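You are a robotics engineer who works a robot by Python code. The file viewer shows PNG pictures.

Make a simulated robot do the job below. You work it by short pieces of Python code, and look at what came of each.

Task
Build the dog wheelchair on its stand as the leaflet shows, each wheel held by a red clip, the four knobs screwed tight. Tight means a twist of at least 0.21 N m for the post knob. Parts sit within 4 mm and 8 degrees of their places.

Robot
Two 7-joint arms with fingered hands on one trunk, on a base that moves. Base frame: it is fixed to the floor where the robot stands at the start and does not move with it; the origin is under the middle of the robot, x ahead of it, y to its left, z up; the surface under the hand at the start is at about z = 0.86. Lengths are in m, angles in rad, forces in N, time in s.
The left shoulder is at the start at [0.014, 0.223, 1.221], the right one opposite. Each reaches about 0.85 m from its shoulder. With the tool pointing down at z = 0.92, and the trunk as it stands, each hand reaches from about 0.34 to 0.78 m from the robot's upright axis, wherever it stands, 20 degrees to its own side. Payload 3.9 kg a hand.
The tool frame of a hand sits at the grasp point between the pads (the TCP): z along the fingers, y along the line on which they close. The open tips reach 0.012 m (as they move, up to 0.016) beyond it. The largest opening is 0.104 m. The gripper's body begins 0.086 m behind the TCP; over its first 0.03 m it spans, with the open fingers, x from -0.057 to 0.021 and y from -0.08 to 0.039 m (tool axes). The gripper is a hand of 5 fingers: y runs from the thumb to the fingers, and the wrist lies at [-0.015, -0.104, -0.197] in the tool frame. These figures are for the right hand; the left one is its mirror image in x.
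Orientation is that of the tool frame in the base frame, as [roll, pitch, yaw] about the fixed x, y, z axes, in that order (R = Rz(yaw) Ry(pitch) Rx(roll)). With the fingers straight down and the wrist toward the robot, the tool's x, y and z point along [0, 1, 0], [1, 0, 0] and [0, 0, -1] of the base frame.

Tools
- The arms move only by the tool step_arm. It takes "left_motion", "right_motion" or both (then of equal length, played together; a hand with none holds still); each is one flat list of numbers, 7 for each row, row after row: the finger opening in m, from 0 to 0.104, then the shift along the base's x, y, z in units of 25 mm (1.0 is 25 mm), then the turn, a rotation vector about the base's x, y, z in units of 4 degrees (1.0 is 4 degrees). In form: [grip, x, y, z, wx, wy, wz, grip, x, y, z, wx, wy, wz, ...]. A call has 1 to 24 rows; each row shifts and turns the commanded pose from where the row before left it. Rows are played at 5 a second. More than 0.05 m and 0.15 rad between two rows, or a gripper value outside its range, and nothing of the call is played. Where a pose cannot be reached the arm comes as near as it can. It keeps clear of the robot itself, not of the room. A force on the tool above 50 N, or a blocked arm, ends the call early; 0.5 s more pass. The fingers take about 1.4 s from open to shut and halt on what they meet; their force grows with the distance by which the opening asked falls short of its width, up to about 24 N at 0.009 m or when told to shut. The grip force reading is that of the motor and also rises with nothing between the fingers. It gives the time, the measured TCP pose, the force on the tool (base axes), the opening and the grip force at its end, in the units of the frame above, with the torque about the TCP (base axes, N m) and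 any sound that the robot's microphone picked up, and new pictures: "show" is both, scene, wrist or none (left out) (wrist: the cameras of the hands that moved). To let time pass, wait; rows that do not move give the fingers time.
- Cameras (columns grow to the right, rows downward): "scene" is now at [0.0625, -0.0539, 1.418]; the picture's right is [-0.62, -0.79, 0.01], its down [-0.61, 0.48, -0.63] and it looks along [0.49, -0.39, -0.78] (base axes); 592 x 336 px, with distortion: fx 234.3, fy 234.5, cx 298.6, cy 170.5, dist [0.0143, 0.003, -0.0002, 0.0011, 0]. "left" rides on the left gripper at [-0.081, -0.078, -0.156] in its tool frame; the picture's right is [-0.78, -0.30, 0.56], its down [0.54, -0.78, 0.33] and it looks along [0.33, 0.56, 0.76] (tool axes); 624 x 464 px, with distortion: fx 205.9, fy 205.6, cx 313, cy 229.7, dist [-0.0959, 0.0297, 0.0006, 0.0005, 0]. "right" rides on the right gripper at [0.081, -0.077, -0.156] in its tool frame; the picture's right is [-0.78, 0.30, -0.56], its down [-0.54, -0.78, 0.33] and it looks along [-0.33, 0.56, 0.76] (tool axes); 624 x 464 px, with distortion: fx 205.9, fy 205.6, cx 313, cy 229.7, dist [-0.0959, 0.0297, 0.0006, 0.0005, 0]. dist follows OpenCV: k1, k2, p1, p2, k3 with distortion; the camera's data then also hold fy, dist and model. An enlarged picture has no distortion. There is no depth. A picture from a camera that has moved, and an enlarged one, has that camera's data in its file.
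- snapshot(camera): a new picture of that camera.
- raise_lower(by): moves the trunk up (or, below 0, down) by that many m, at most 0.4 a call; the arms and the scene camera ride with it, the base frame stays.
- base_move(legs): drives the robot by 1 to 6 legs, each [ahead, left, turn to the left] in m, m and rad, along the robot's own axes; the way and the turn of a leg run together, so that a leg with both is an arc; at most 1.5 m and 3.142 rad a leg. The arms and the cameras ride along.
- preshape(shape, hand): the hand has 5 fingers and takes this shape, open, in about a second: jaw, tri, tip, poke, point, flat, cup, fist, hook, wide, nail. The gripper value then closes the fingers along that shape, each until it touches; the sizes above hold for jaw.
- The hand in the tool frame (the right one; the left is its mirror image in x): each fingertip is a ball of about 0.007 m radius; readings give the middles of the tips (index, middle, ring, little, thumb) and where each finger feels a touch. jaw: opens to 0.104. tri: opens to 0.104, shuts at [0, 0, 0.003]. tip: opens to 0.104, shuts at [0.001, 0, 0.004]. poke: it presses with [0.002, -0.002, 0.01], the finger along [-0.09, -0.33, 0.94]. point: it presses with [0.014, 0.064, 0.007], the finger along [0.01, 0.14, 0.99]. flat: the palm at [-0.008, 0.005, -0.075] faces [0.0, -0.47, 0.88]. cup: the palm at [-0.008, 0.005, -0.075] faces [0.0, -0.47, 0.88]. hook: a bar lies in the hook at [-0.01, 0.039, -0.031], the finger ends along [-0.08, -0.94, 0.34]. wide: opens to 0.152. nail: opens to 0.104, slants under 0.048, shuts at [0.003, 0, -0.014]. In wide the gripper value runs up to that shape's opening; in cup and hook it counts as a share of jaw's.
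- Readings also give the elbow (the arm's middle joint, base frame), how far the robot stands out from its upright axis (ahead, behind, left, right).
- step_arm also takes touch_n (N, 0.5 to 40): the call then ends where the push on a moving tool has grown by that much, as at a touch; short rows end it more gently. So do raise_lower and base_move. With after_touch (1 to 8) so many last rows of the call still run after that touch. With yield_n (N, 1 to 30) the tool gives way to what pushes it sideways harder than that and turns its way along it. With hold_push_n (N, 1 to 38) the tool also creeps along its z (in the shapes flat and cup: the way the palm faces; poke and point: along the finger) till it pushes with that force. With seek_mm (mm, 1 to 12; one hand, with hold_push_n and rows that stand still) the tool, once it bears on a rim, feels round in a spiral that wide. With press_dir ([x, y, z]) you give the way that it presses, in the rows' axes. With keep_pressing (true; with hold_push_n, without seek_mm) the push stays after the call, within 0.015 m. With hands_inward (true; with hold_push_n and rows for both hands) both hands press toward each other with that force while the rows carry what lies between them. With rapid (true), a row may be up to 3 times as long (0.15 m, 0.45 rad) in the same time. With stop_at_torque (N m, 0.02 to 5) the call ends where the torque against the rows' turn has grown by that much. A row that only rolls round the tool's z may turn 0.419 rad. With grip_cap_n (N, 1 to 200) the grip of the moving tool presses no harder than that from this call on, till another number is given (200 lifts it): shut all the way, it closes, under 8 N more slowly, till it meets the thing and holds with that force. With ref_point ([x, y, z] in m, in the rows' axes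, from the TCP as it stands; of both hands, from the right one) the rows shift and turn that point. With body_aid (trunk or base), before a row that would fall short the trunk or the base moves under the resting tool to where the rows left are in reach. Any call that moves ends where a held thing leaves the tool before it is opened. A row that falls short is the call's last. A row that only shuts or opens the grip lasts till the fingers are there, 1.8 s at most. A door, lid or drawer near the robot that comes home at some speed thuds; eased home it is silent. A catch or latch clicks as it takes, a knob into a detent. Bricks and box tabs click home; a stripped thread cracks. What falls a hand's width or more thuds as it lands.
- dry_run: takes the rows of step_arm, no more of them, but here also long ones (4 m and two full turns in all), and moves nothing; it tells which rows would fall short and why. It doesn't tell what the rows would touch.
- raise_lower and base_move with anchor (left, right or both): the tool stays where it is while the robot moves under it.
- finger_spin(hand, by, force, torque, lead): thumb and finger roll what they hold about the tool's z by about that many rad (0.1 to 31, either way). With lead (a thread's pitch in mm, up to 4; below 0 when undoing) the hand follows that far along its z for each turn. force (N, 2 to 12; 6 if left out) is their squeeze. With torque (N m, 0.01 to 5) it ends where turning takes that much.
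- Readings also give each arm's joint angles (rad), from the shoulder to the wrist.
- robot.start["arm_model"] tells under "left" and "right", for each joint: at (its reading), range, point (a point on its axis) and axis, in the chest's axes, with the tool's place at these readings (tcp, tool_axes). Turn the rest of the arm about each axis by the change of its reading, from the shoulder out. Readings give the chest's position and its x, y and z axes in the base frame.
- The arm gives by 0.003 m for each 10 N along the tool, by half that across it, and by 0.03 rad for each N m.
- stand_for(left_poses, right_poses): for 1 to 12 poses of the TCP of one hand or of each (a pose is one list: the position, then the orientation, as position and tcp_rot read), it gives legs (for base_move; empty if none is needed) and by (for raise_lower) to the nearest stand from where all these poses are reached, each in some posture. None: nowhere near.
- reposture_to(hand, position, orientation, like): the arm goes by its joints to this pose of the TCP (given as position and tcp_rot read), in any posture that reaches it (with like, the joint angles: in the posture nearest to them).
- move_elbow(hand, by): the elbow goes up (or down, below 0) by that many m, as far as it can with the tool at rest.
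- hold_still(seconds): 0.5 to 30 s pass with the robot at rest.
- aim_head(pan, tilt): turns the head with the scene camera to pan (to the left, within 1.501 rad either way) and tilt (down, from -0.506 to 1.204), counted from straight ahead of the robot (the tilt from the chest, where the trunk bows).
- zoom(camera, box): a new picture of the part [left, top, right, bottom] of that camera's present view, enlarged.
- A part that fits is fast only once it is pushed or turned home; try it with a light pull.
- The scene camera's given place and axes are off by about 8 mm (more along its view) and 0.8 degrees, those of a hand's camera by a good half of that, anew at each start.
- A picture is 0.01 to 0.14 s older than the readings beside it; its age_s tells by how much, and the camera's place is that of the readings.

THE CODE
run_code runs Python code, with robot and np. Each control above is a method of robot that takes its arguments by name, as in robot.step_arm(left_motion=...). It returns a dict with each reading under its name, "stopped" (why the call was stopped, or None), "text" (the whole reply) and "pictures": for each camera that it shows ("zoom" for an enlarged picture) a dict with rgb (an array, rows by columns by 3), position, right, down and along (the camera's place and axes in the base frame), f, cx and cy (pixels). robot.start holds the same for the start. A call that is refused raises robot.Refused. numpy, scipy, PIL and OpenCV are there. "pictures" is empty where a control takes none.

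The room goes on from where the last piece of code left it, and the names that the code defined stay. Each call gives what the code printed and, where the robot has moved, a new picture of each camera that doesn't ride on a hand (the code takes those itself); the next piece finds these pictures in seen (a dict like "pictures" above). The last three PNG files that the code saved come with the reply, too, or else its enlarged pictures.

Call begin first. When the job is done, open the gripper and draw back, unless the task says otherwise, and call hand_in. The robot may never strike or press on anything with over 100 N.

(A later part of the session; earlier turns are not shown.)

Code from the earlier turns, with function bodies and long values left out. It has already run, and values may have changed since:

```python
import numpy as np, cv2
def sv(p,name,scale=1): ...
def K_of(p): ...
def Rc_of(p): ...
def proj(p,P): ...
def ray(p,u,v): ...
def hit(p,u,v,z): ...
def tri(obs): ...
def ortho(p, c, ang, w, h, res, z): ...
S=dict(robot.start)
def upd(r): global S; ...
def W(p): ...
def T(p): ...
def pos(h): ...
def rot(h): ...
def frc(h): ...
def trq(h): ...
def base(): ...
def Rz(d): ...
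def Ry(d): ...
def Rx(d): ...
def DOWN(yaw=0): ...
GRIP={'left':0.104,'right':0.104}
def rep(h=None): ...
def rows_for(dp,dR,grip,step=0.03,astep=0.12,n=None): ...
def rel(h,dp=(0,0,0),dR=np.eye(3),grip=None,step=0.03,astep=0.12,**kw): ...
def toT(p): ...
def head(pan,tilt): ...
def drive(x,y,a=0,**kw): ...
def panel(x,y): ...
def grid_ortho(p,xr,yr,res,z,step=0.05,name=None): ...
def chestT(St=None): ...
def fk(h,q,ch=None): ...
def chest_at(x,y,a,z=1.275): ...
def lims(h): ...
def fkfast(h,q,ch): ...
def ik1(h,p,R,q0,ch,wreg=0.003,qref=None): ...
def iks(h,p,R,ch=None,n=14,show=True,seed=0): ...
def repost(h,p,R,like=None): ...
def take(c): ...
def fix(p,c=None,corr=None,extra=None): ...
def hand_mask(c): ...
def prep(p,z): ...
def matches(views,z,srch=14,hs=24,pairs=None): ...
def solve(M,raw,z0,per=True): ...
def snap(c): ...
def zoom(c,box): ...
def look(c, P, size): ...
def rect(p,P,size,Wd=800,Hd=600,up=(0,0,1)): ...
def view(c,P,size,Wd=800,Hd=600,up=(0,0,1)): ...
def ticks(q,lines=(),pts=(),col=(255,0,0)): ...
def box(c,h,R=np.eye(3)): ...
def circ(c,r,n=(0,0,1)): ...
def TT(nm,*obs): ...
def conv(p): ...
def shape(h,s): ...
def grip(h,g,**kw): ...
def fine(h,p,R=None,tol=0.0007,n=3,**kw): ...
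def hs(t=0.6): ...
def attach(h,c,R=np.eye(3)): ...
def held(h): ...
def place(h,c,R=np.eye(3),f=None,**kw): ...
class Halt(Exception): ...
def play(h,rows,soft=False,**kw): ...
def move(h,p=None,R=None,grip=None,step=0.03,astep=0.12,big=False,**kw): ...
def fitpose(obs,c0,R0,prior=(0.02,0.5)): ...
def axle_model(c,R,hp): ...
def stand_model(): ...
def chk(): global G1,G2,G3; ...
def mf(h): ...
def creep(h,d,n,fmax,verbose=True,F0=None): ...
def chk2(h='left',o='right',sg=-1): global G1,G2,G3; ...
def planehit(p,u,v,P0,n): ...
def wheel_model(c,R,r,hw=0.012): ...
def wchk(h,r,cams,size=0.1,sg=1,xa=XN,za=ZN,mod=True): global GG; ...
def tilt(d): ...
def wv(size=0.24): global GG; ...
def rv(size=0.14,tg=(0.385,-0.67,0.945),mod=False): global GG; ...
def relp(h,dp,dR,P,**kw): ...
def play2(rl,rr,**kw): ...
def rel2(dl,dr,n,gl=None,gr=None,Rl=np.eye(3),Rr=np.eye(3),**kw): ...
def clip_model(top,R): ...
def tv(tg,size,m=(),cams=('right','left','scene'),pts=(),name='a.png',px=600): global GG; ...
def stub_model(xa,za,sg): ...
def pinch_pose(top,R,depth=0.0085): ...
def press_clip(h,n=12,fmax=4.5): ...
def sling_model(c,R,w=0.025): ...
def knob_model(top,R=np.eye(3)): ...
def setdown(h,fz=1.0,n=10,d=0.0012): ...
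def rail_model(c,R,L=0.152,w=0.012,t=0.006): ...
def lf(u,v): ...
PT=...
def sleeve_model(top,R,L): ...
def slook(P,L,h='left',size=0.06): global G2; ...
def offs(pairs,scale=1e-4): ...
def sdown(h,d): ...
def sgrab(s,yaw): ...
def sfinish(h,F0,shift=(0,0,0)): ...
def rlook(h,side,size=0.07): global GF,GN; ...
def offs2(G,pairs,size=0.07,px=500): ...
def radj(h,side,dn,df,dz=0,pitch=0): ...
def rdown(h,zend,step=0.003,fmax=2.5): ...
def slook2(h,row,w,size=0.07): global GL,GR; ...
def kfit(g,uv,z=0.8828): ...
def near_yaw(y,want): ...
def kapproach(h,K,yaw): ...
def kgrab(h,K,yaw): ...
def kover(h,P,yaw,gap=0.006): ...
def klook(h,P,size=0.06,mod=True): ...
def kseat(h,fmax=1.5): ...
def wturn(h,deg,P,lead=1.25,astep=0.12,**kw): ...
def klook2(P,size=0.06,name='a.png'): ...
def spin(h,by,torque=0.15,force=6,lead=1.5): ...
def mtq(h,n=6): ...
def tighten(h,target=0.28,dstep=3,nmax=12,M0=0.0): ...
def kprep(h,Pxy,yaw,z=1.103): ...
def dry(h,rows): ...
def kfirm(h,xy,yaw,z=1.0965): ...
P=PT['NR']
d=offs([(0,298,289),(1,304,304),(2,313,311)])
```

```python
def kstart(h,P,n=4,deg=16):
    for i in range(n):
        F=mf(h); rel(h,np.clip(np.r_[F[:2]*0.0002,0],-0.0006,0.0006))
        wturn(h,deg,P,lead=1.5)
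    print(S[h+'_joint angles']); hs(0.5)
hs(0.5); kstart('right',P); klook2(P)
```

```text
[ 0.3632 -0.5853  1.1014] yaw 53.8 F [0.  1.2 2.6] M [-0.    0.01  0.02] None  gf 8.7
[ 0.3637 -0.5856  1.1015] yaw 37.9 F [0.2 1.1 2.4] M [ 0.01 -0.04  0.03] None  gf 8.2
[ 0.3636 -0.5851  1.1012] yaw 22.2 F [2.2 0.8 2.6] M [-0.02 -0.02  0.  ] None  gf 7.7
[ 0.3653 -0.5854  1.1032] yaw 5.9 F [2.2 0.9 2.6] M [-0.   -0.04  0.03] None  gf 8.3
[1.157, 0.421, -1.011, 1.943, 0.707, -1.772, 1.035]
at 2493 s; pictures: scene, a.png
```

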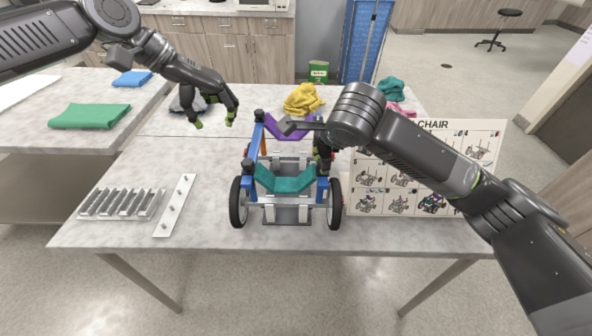

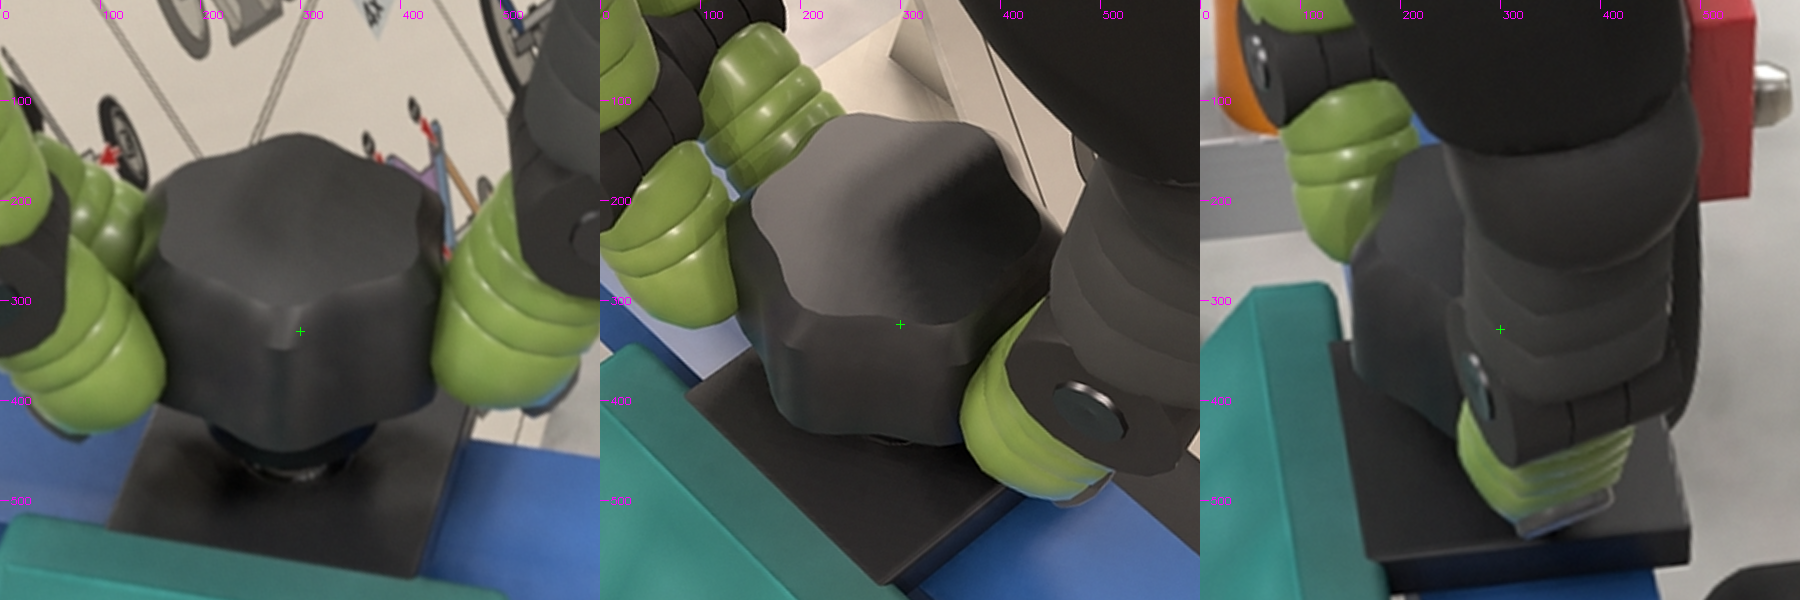

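```python
kprep('right',(0.3645,-0.5858),55)
klook2(P,name='b.png')
r=spin('right',6.3,torque=0.08); hs(0.5); klook2(P); rep('right')
```

```text
right p [ 0.3635 -0.5848  1.1036] y [0.573 0.819 0.001] z [ 0.003 -0.001 -1.   ] F [ 0.   0.5 -0.8] M [ 0.   -0.03  0.01] gap 0.0426 gf 0.0 el [ 0.16 -0.9   1.16]
{'left_mean force': [0.27, 0.06, -0.01], 'right_mean force': [0.21, -0.01, 0.2]}
[ 0.3636 -0.5847  1.1024] {'fingers rolled': 6.318, 'strokes': 10} None [0.03 0.01 0.  ]
right p [ 0.3637 -0.5848  1.1024] y [0.573 0.819 0.001] z [ 0.003 -0.001 -1.   ] F [-0.1  0.1 -0.2] M [-0.01 -0.03 -0.05] gap 0.0368 gf 0.1 el [ 0.16 -0.91  1.17]
{'left_mean force': [0.06, 0.01, 0.1], 'right_mean force': [0.16, 0.1, -0.06]}
at 2527 s; pictures: scene, b.png, a.png
```

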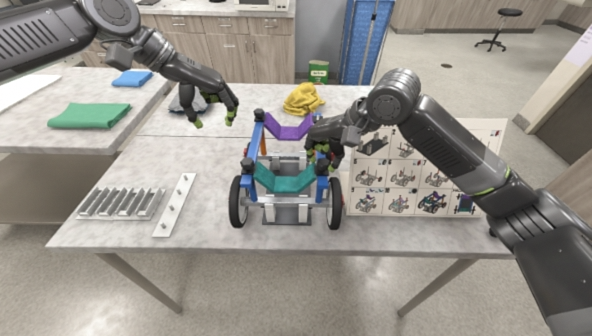

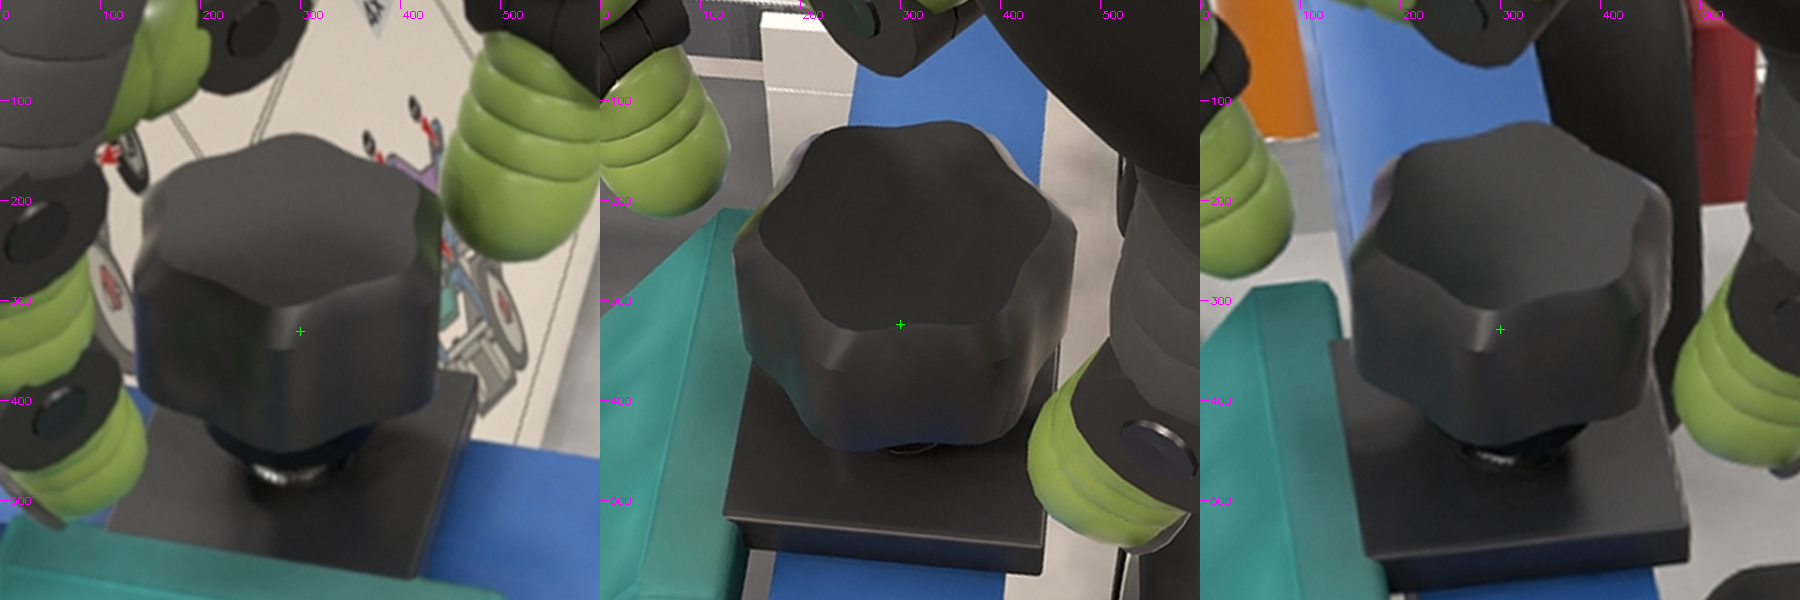

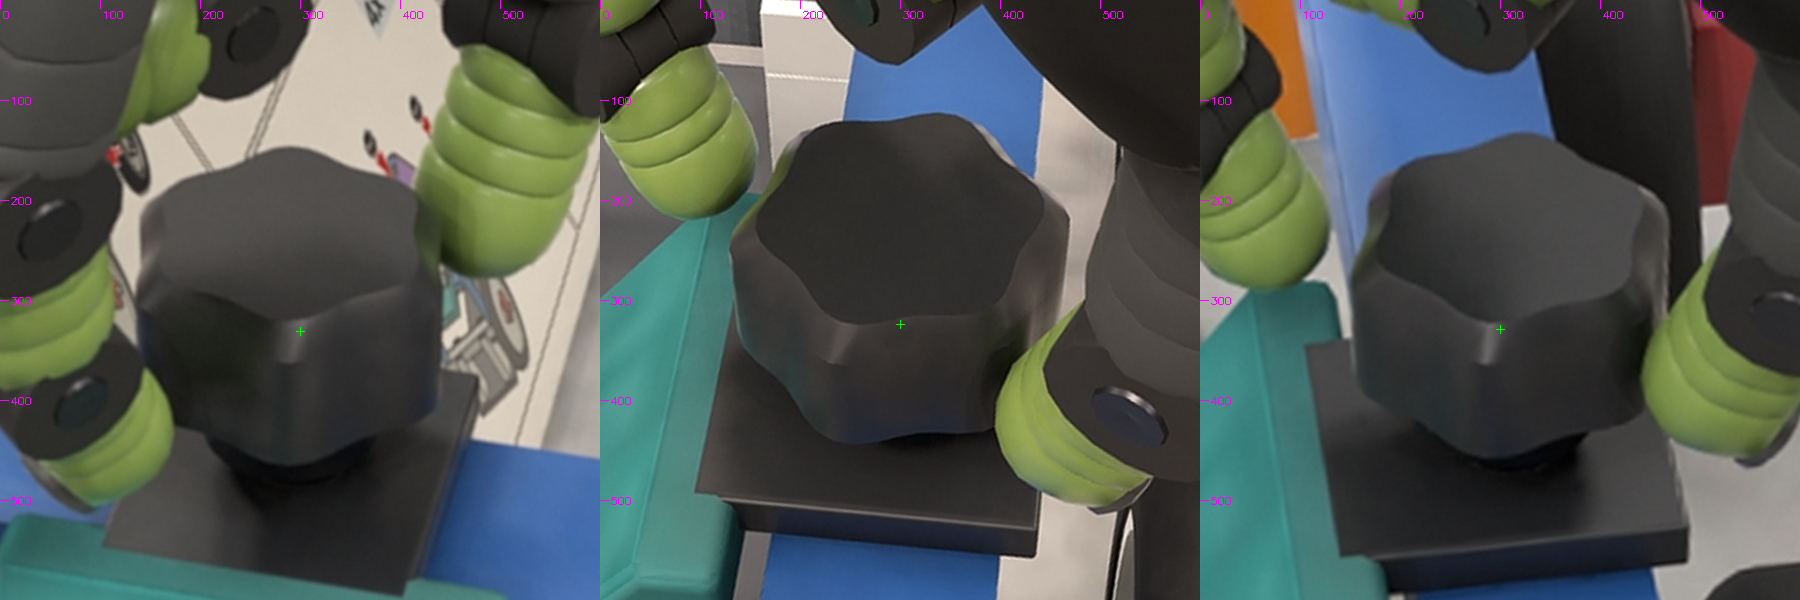

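```python
def yawof(h): R=rot(h); return np.degrees(np.arctan2(R[1,1],R[0,1]))
def spin_run(h,runs,torque=0.08):
    y0=yawof(h)
    for by in runs:
        r=spin(h,by,torque=torque)
        if r['stopped'] or abs(yawof(h)-y0)>5 or r.get('fingers rolled',by)<by-0.3: print('yaw',yawof(h)); break
    hs(0.5)
rel('right',[-0.0003,-0.0008,0])
spin_run('right',[6,3,1.5,1.5,1.5]); klook2(P); rep('right')
```

```text
[ 0.3623 -0.5848  1.1003] {'fingers rolled': 5.969, 'strokes': 10} None [-0.03 -0.   -0.01]
[ 0.3624 -0.5859  1.0996] {'fingers rolled': 3.019, 'strokes': 6} None [-0.01 -0.    0.03]
[ 0.3625 -0.5861  1.0997] {'fingers rolled': 1.466, 'strokes': 3} None [-0.01  0.03  0.01]
[ 0.3624 -0.5859  1.0994] {'fingers rolled': 1.484, 'strokes': 4} None [ 0.01 -0.03  0.02]
[ 0.3626 -0.5861  1.0995] {'fingers rolled': 0.628, 'strokes': 1} the twist at the wrist rose to the torque asked for [ 0.01 -0.03  0.  ]
yaw 55.01628139727824
right p [ 0.3626 -0.586   1.0995] y [0.573 0.819 0.001] z [ 0.003 -0.001 -1.   ] F [-1.  -0.5  0.8] M [-0.01  0.01  0.03] gap 0.0334 gf 0.0 el [ 0.16 -0.91  1.16]
{'left_mean force': [0.04, 0.07, -0.47], 'right_mean force': [0.19, -0.22, -0.3]}
at 2591 s; pictures: scene, a.png
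```

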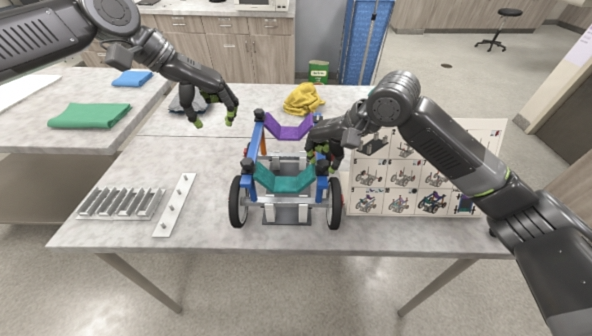

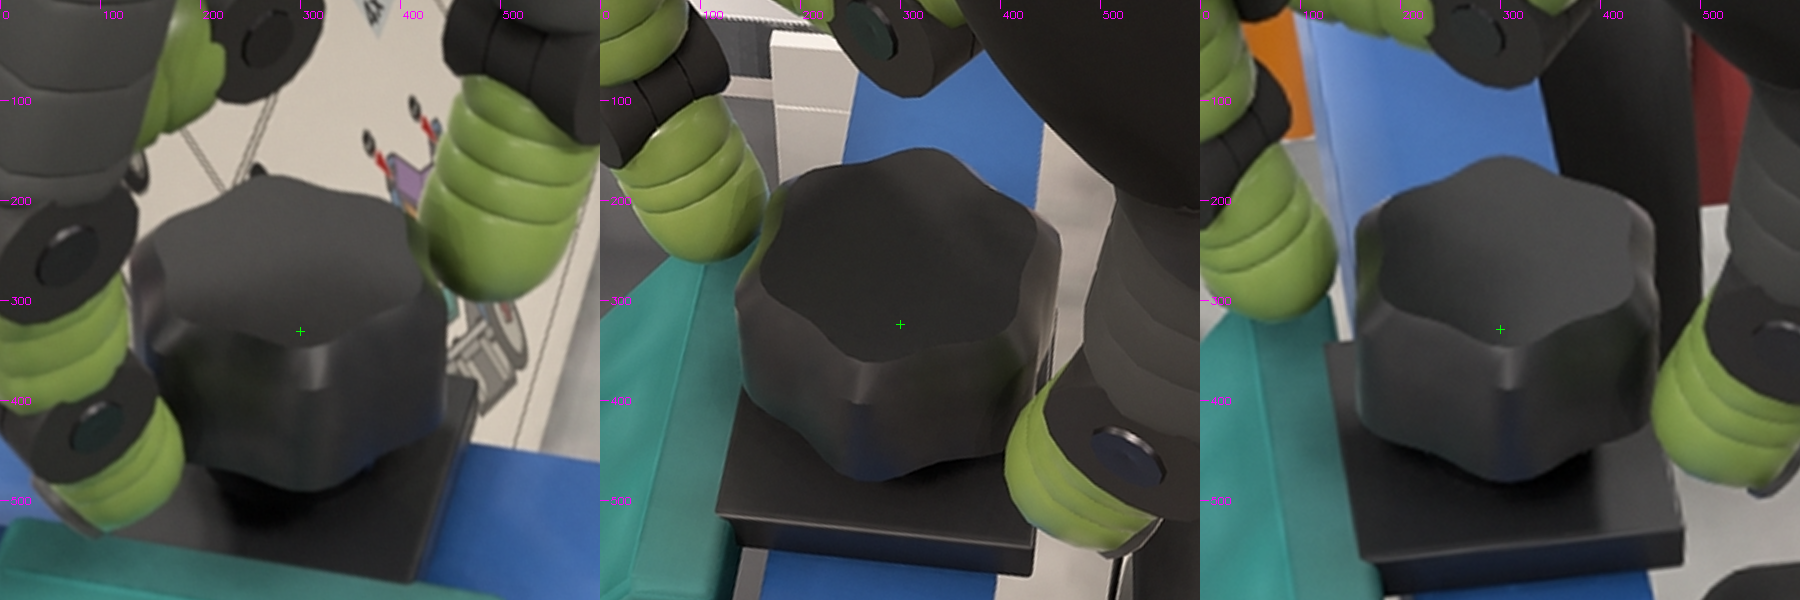

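```python
c,y=kfit(GG[2],[(305,158),(426,205),(423,300),(305,346),(184,298),(185,205)],z=1.102)
c2,y2=kfit(GG[1],[(327,150),(436,226),(408,335),(262,361),(161,283),(200,177)],z=1.102)
yk=near_yaw((y+y2)/2,80); print(yk)
grip('right',0.046); rel('right',[0,0,0.035],step=0.02); shape('right','tri'); grip('right',0.046)
kfirm('right',(0.3638,-0.5862),yk)
tighten('right',0.28,6,10); print(S['right_joint angles'])
klook2(P)
```

```text
centre [ 0.3652 -0.5881  1.102 ] flat yaw 21.4 r [0.0136 0.0139 0.0135 0.0134 0.0136 0.0137]
centre [ 0.3658 -0.5876  1.102 ] flat yaw 22.4 r [0.0139 0.0139 0.0144 0.0135 0.0138 0.014 ]
81.88686889120613
M0 [-0.009 -0.004 -0.002]
[-0.2  0.4  0.2]
right p [ 0.363  -0.5862  1.0972] y [0.14  0.99  0.004] z [ 0.001  0.004 -1.   ] F [-0.3  0.1 -0.5] M [ 0.03  0.01 -0.02] gap 0.0202 gf 23.7 el [ 0.17 -0.89  1.16]
{'left_mean force': [0.27, -0.17, 0.1], 'right_mean force': [-1.06, 0.45, -0.25], 'right_touch': [[0.0073, 0.0128, 0.005], [-0.0072, 0.0139, 0.0046], None, None, [-0.0006, -0.0161, 0.0022]]}
yaw 76.6 Mz 0.098 sd 0.027 F [-1.9 -0.9 -0.1] gap 0.0199  None
yaw 70.4 Mz 0.145 sd 0.023 F [-2.3  1.  -0. ] gap 0.0199  None
yaw 64.3 Mz 0.212 sd 0.025 F [-1.   1.2 -0. ] gap 0.0198  None
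yaw 58.5 Mz 0.17 sd 0.025 F [-0.8  1.1 -0.2] gap 0.0198  None
yaw 52.5 Mz 0.19 sd 0.019 F [-0.3  1.2  0.2] gap 0.0198  None
yaw 46.8 Mz 0.225 sd 0.011 F [2.3 1.4 0. ] gap 0.0198  None
yaw 40.5 Mz 0.14 sd 0.016 F [ 2.1 -1.3 -0.1] gap 0.0203  None
yaw 34.2 Mz 0.028 sd 0.031 F [-0.9  5.5 -0.1] gap 0.0189  None
yaw 28.5 Mz 0.042 sd 0.037 F [-3.4  5.3  0. ] gap 0.0196  None
yaw 22.1 Mz 0.035 sd 0.009 F [2.4 4.5 1.7] gap 0.0101  None
[1.108, 0.469, -0.946, 1.951, 0.805, -1.618, 0.752]
at 2636 s; pictures: scene, a.png
```

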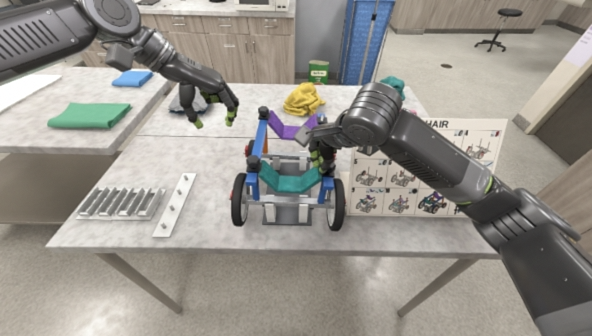

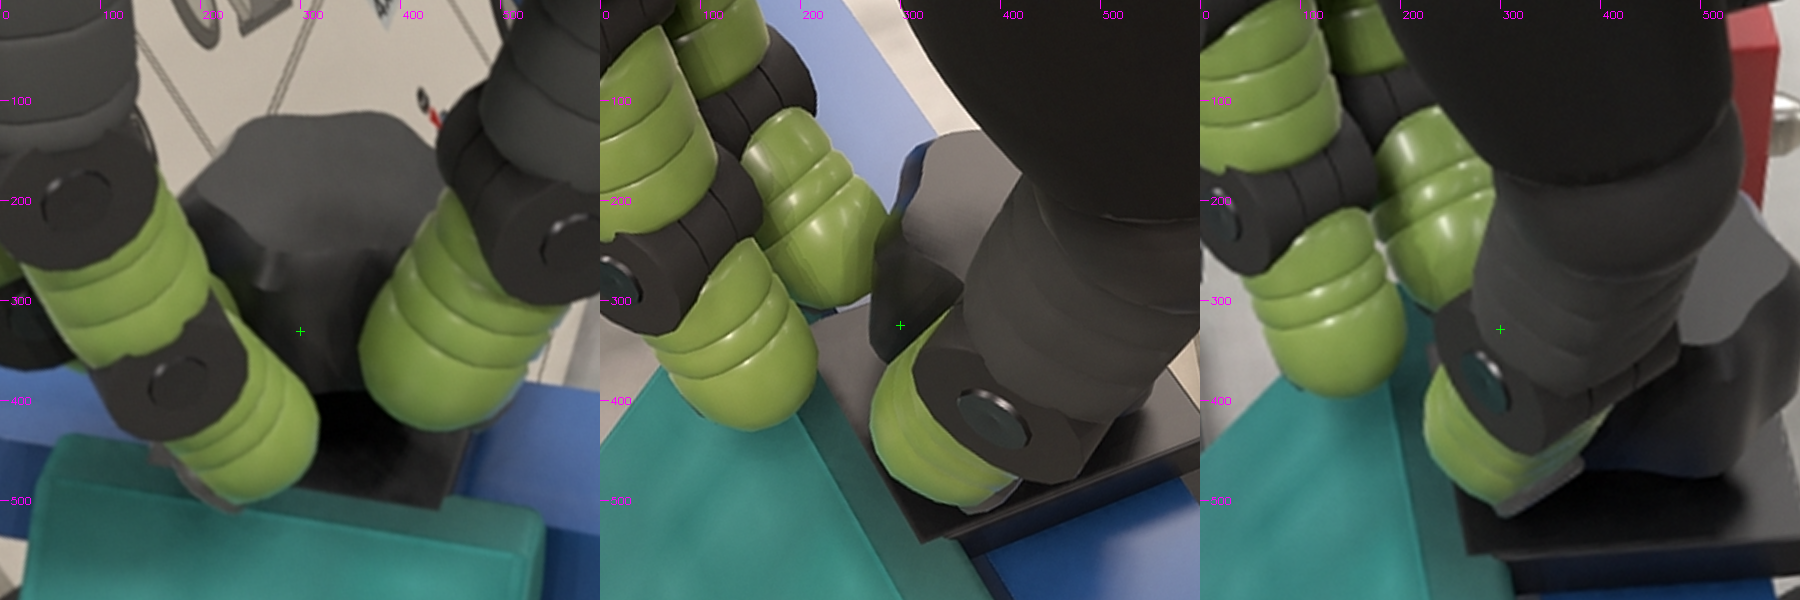

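```python
rep('right')
tv(np.array([0.42,-0.5,0.99]),0.42,cams=('scene','left'),px=800)
```

```text
right p [ 0.3612 -0.5805  1.0986] y [0.927 0.376 0.006] z [ 0.006  0.001 -1.   ] F [1.4 3.6 1.5] M [-0.   -0.05  0.03] gap 0.0101 gf 0.7 el [ 0.17 -0.89  1.16]
{'left_mean force': [-0.06, 0.16, -0.25], 'right_mean force': [2.52, 2.95, 1.17], 'right_touch': [None, [-0.0124, 0.0089, 0.0047], None, None, [-0.0055, -0.0117, 0.0032]]}
at 2636 s; pictures: a.png
```

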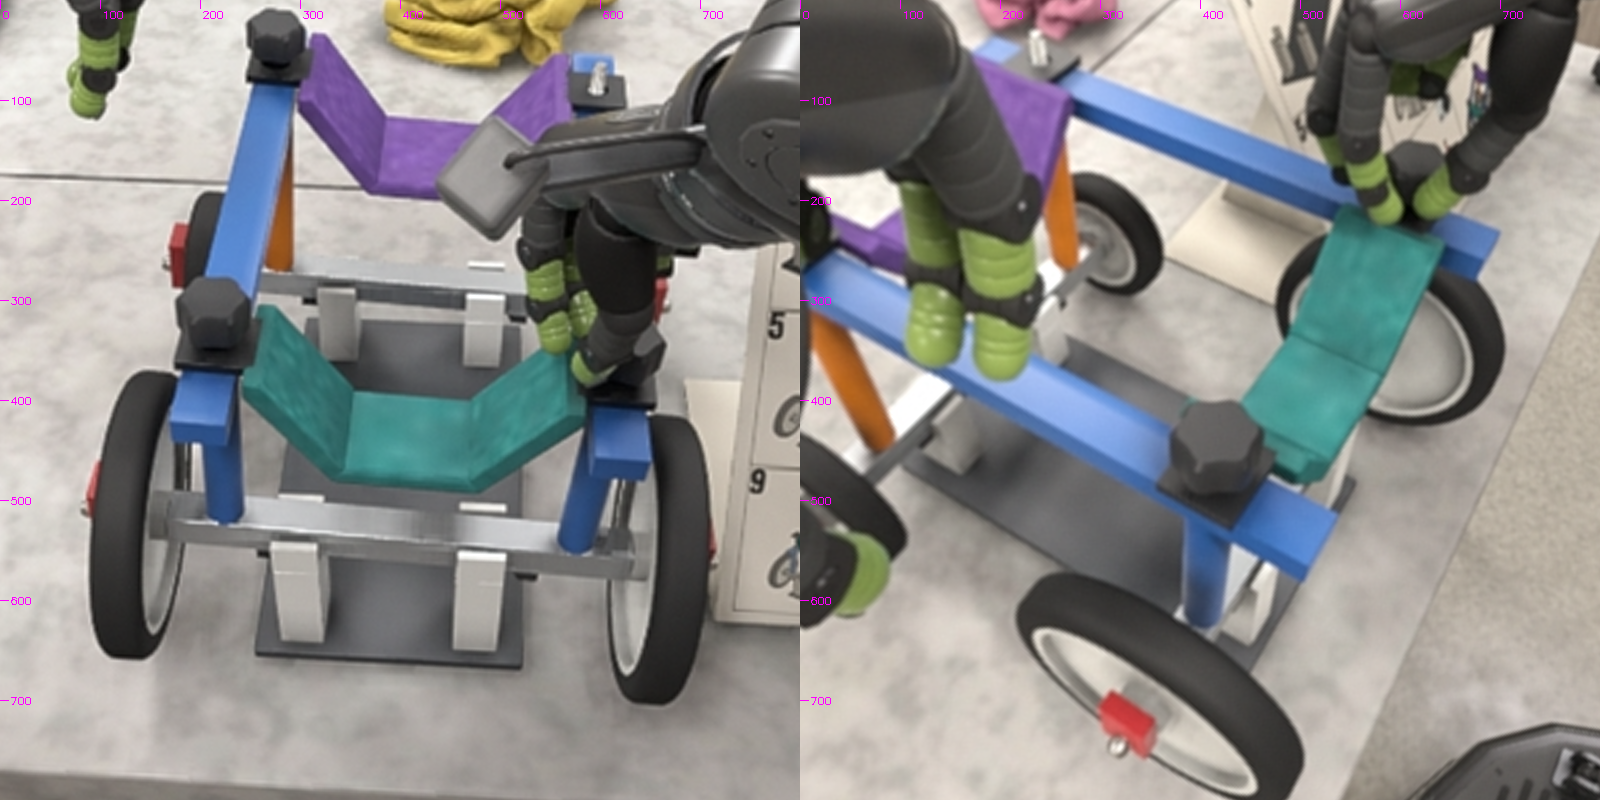

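```python
for i in range(16):
    r=play('right',rows_for(np.array([0.0003,0.0014,0.0002]),np.eye(3),GRIP['right'],n=1)+[[GRIP['right'],0,0,0,0,0,0]]*3)
    F=mf('right'); print(pos('right').round(4),F.round(1),r.get('heard',''))
    if np.linalg.norm(F[:2])<0.7: break
hs(0.6); rep('right')
tv(np.array([0.42,-0.5,0.99]),0.42,cams=('scene','left'),px=800)
```

```text
[ 0.3631 -0.5803  1.0982] [1.1 3.1 1.2] 
[ 0.3633 -0.5796  1.0983] [0.6 1.9 0.5] 
[ 0.3623 -0.5798  1.0973] [0.1 1.  0.1] 
right p [ 0.3643 -0.5779  1.0977] y [0.927 0.375 0.003] z [ 0.003  0.    -1.   ] F [-0.6  0.2  1.1] M [ 0.01  0.01 -0.02] gap 0.0092 gf 0.1 el [ 0.17 -0.88  1.16]
STOPPED: stopped in row 4 (right hand): the held thing left the tool; the commanded pose is now the measured one
{'left_mean force': [0.18, -0.07, 0.56], 'right_mean force': [0.21, 0.31, 0.59], 'right_touch': [None, None, None, None, [-0.0077, -0.0102, 0.0037]], "right joints allow a turn about the tool's z of": [2.443, -3.316], 'stopped in row 4 (right hand)': 'the held thing left the tool; the commanded pose is now the measured one'}
Traceback (most recent call last):
  File "code265", line 2, in <module>
    r=play('right',rows_for(np.array([0.0003,0.0014,0.0002]),np.eye(3),GRIP['right'],n=1)+[[GRIP['right'],0,0,0,0,0,0]]*3)
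  File "code39", line 10, in play
    if not soft and not any(k in kw for k in('touch_n','stop_at_torque','seek_mm')): rep(h); raise Halt(r['stopped'])
                                                                                             ^^^^^^^^^^^^^^^^^^^^^^^^
Halt: stopped in row 4 (right hand): the held thing left the tool; the commanded pose is now the measured one
at 2639 s; pictures: scene
```

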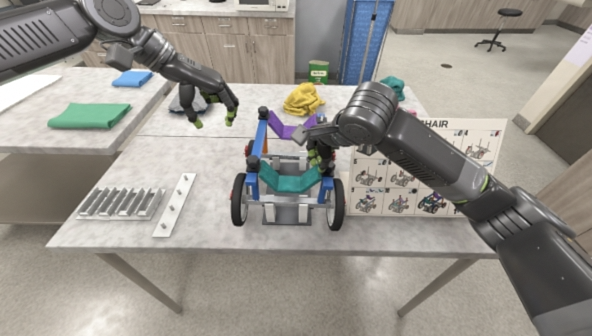

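```python
YC=-0.4977
tv(np.array([0.42,-0.5,0.99]),0.42,cams=('scene','left'),px=800)
m=axle_model([0.3655,YC,0.943],np.eye(3),0.148)+axle_model([0.586,YC,0.9175],np.eye(3),0.1735)
A=[view('scene',np.array([0.3655,YC+0.055,0.935]),0.13,600,600),view('scene',np.array([0.3655,YC-0.055,0.935]),0.13,600,600),view('scene',np.array([0.586,YC,0.92]),0.26,600,600)]
sv(np.hstack([ticks(g,m,[]) for g in A]),'b.png')
```

```text
at 2639 s; pictures: a.png, b.png
```

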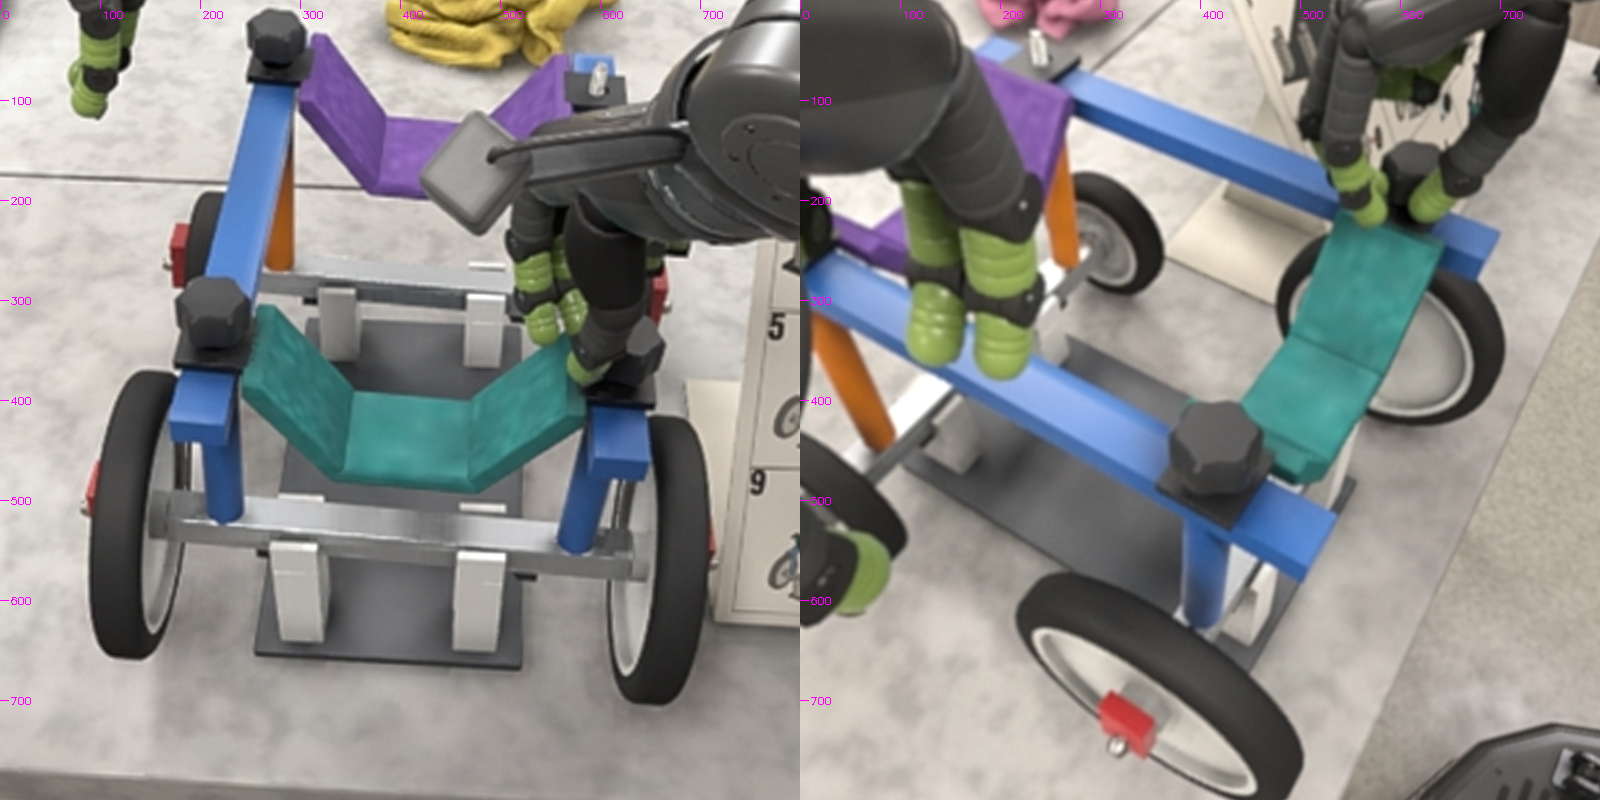

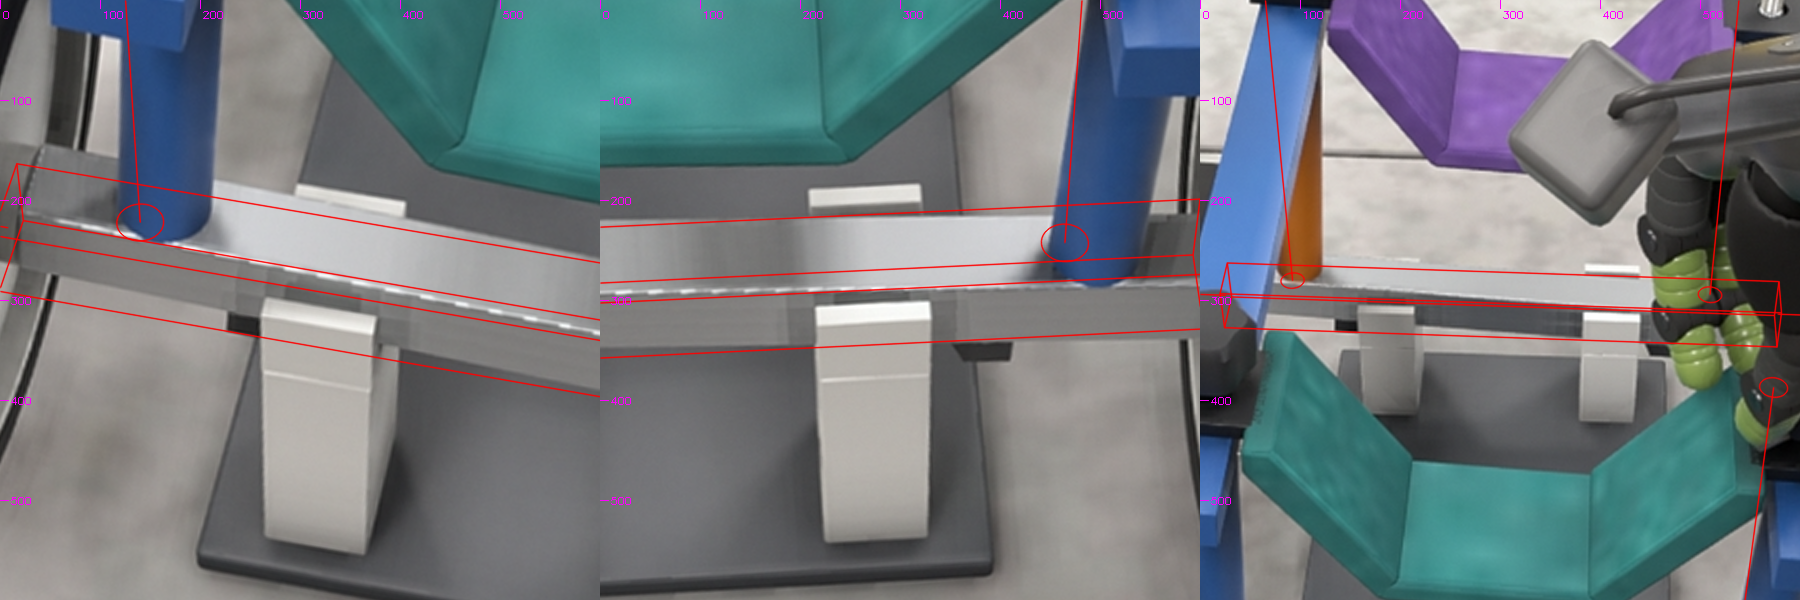

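```python
rel('right',[0,0.006,0.003],step=0.003,touch_n=2); rel('right',[0,0,0.07],step=0.012,touch_n=2); grip('right',0.046)
move('right',[0.38,-0.69,1.19],DOWN(70),step=0.025,astep=0.08); hs(0.6); rep()
m=axle_model([0.3655,YC,0.943],np.eye(3),0.148)+axle_model([0.586,YC,0.9175],np.eye(3),0.1735)
A=[view('scene',np.array([0.3655,YC+0.062,0.935]),0.07,600,600),view('scene',np.array([0.3655,YC-0.062,0.935]),0.07,600,600),view('scene',np.array([0.586,YC+0.062,0.91]),0.07,600,600),view('scene',np.array([0.586,YC-0.062,0.91]),0.07,600,600)]
sv(np.vstack([np.hstack([ticks(g,[],[]) for g in A[:2]]),np.hstack([ticks(g,[],[]) for g in A[2:]])]),'b.png')
tv(np.array([0.47,-0.5,1.0]),0.42,m,cams=('scene','right'),px=800)
```

```text
left p [ 0.3977 -0.3426  1.1901] y [ 0.304 -0.953  0.   ] z [ 0.005  0.001 -1.   ] F [-0.2  0.2  0.1] M [-0.   -0.02  0.01] gap 0.0453 gf 0.2 el [ 0.12 -0.08  1.35]
right p [ 0.3778 -0.6903  1.1902] y [0.344 0.939 0.002] z [ 0.001  0.001 -1.   ] F [-0.1 -0.5 -0.2] M [ 0.04 -0.02 -0.05] gap 0.0458 gf 0.0 el [ 0.16 -0.93  1.2 ]
{'left_mean force': [0.12, -0.04, -0.23], 'right_mean force': [0.01, -0.07, -0.01]}
at 2649 s; pictures: scene, b.png, a.png
```

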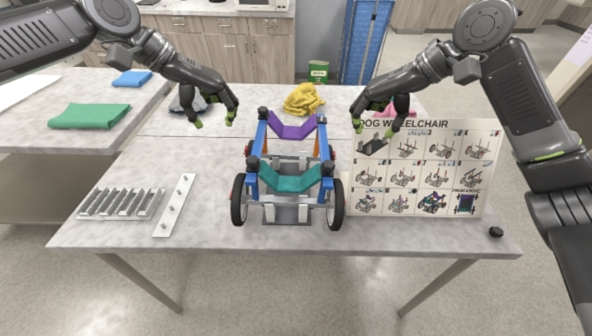

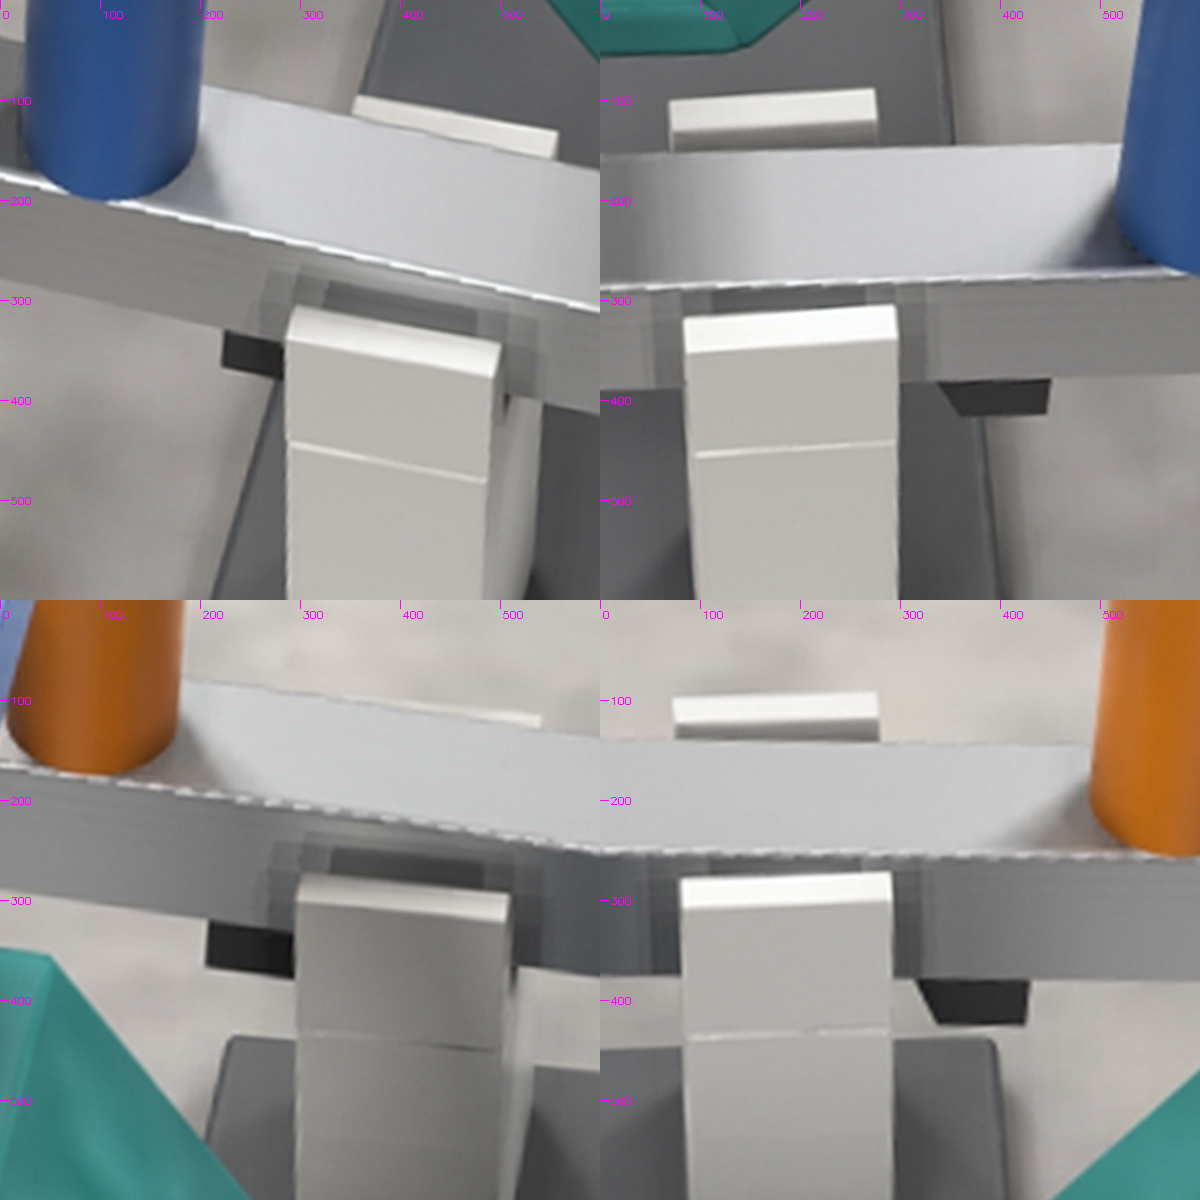

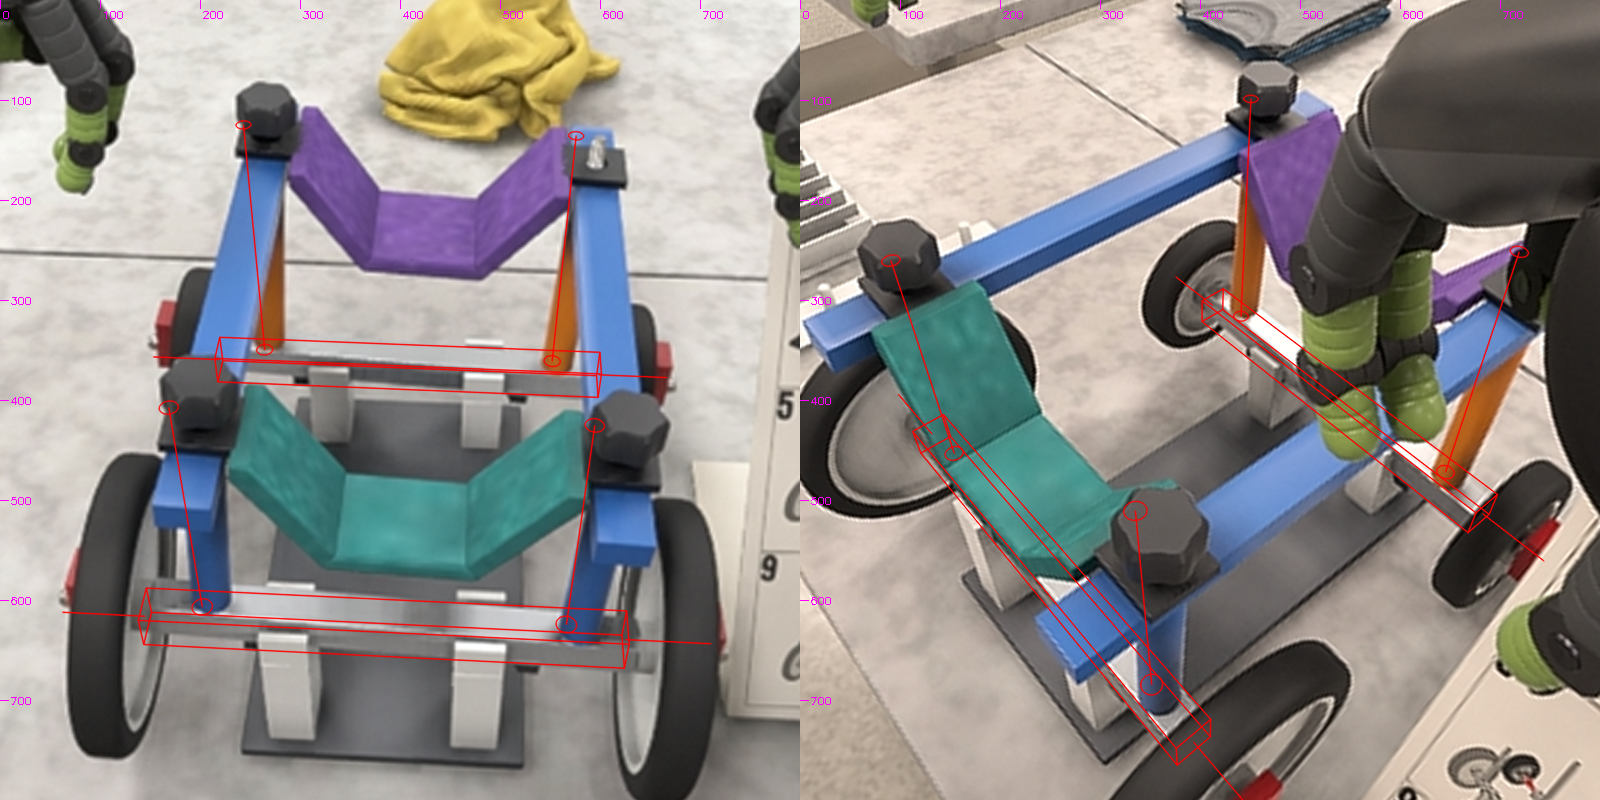

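```python
G=np.array([0.468,-0.4185,1.0715]); Rg=Rx(2.9)@DOWN(-90)
iks('left',G,Rg)
move('left',[0.468,-0.4185,1.18],Rg,grip=0.055,step=0.025,astep=0.08)
fine('left',G+[0,0,0.03],Rg,step=0.015); hs(0.6); rep('left'); print(S['left_joint angles'])
tips=[pos('left')+rot('left')@np.array(S['left_fingertips'][i]) for i in(0,1,4)]
tv(G+[0,0,0.01],0.12,box(G,[0.05,0.013,0.008],Rx(2.9)),cams=('left','right','scene'),pts=tips)
```

```text
m 0.77 [ 1.66  0.4  -1.8   0.93 -0.84  1.21  1.95] el [ 0.21 -0.19  1.3 ] wr [ 0.48 -0.32  1.27]
m 0.56 [ 1.39  0.38 -1.17  0.93  1.75 -1.45 -1.07] el [ 0.21 -0.2   1.23] wr [ 0.48 -0.32  1.27]
m 0.45 [ 1.3   0.33 -0.93  0.93 -1.59  1.55  2.08] el [ 0.21 -0.21  1.21] wr [ 0.48 -0.32  1.27]
m 0.42 [ 1.28  0.31 -0.85  0.93 -1.66  1.59  2.08] el [ 0.21 -0.22  1.2 ] wr [ 0.48 -0.32  1.27]
m 0.38 [ 1.25  0.29 -0.78  0.93  1.42 -1.62 -1.07] el [ 0.21 -0.23  1.19] wr [ 0.48 -0.32  1.27]
m 0.37 [ 1.25  0.28 -0.75  0.93  1.4  -1.63 -1.07] el [ 0.21 -0.23  1.19] wr [ 0.48 -0.32  1.27]
m 0.32 [ 1.21  0.25 -0.65  0.93  1.3  -1.68 -1.08] el [ 0.21 -0.24  1.18] wr [ 0.48 -0.32  1.27]
m 0.32 [ 1.21  0.24 -0.64  0.93 -1.85  1.69  2.06] el [ 0.21 -0.24  1.18] wr [ 0.48 -0.32  1.27]
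left p [ 0.469  -0.4204  1.1012] y [-0.01  -0.999 -0.054] z [ 0.006  0.054 -0.999] F [ 0.9 -1.2 -0.3] M [ 0.01 -0.02  0.  ] gap 0.0535 gf 0.1 el [ 0.21 -0.19  1.3 ]
{'left_mean force': [-0.06, 0.31, -0.18], 'right_mean force': [0.4, -0.16, 0.09]}
[1.651, 0.417, -1.655, 0.934, 2.189, -1.292, -1.14]
at 2655 s; pictures: scene, a.png
```

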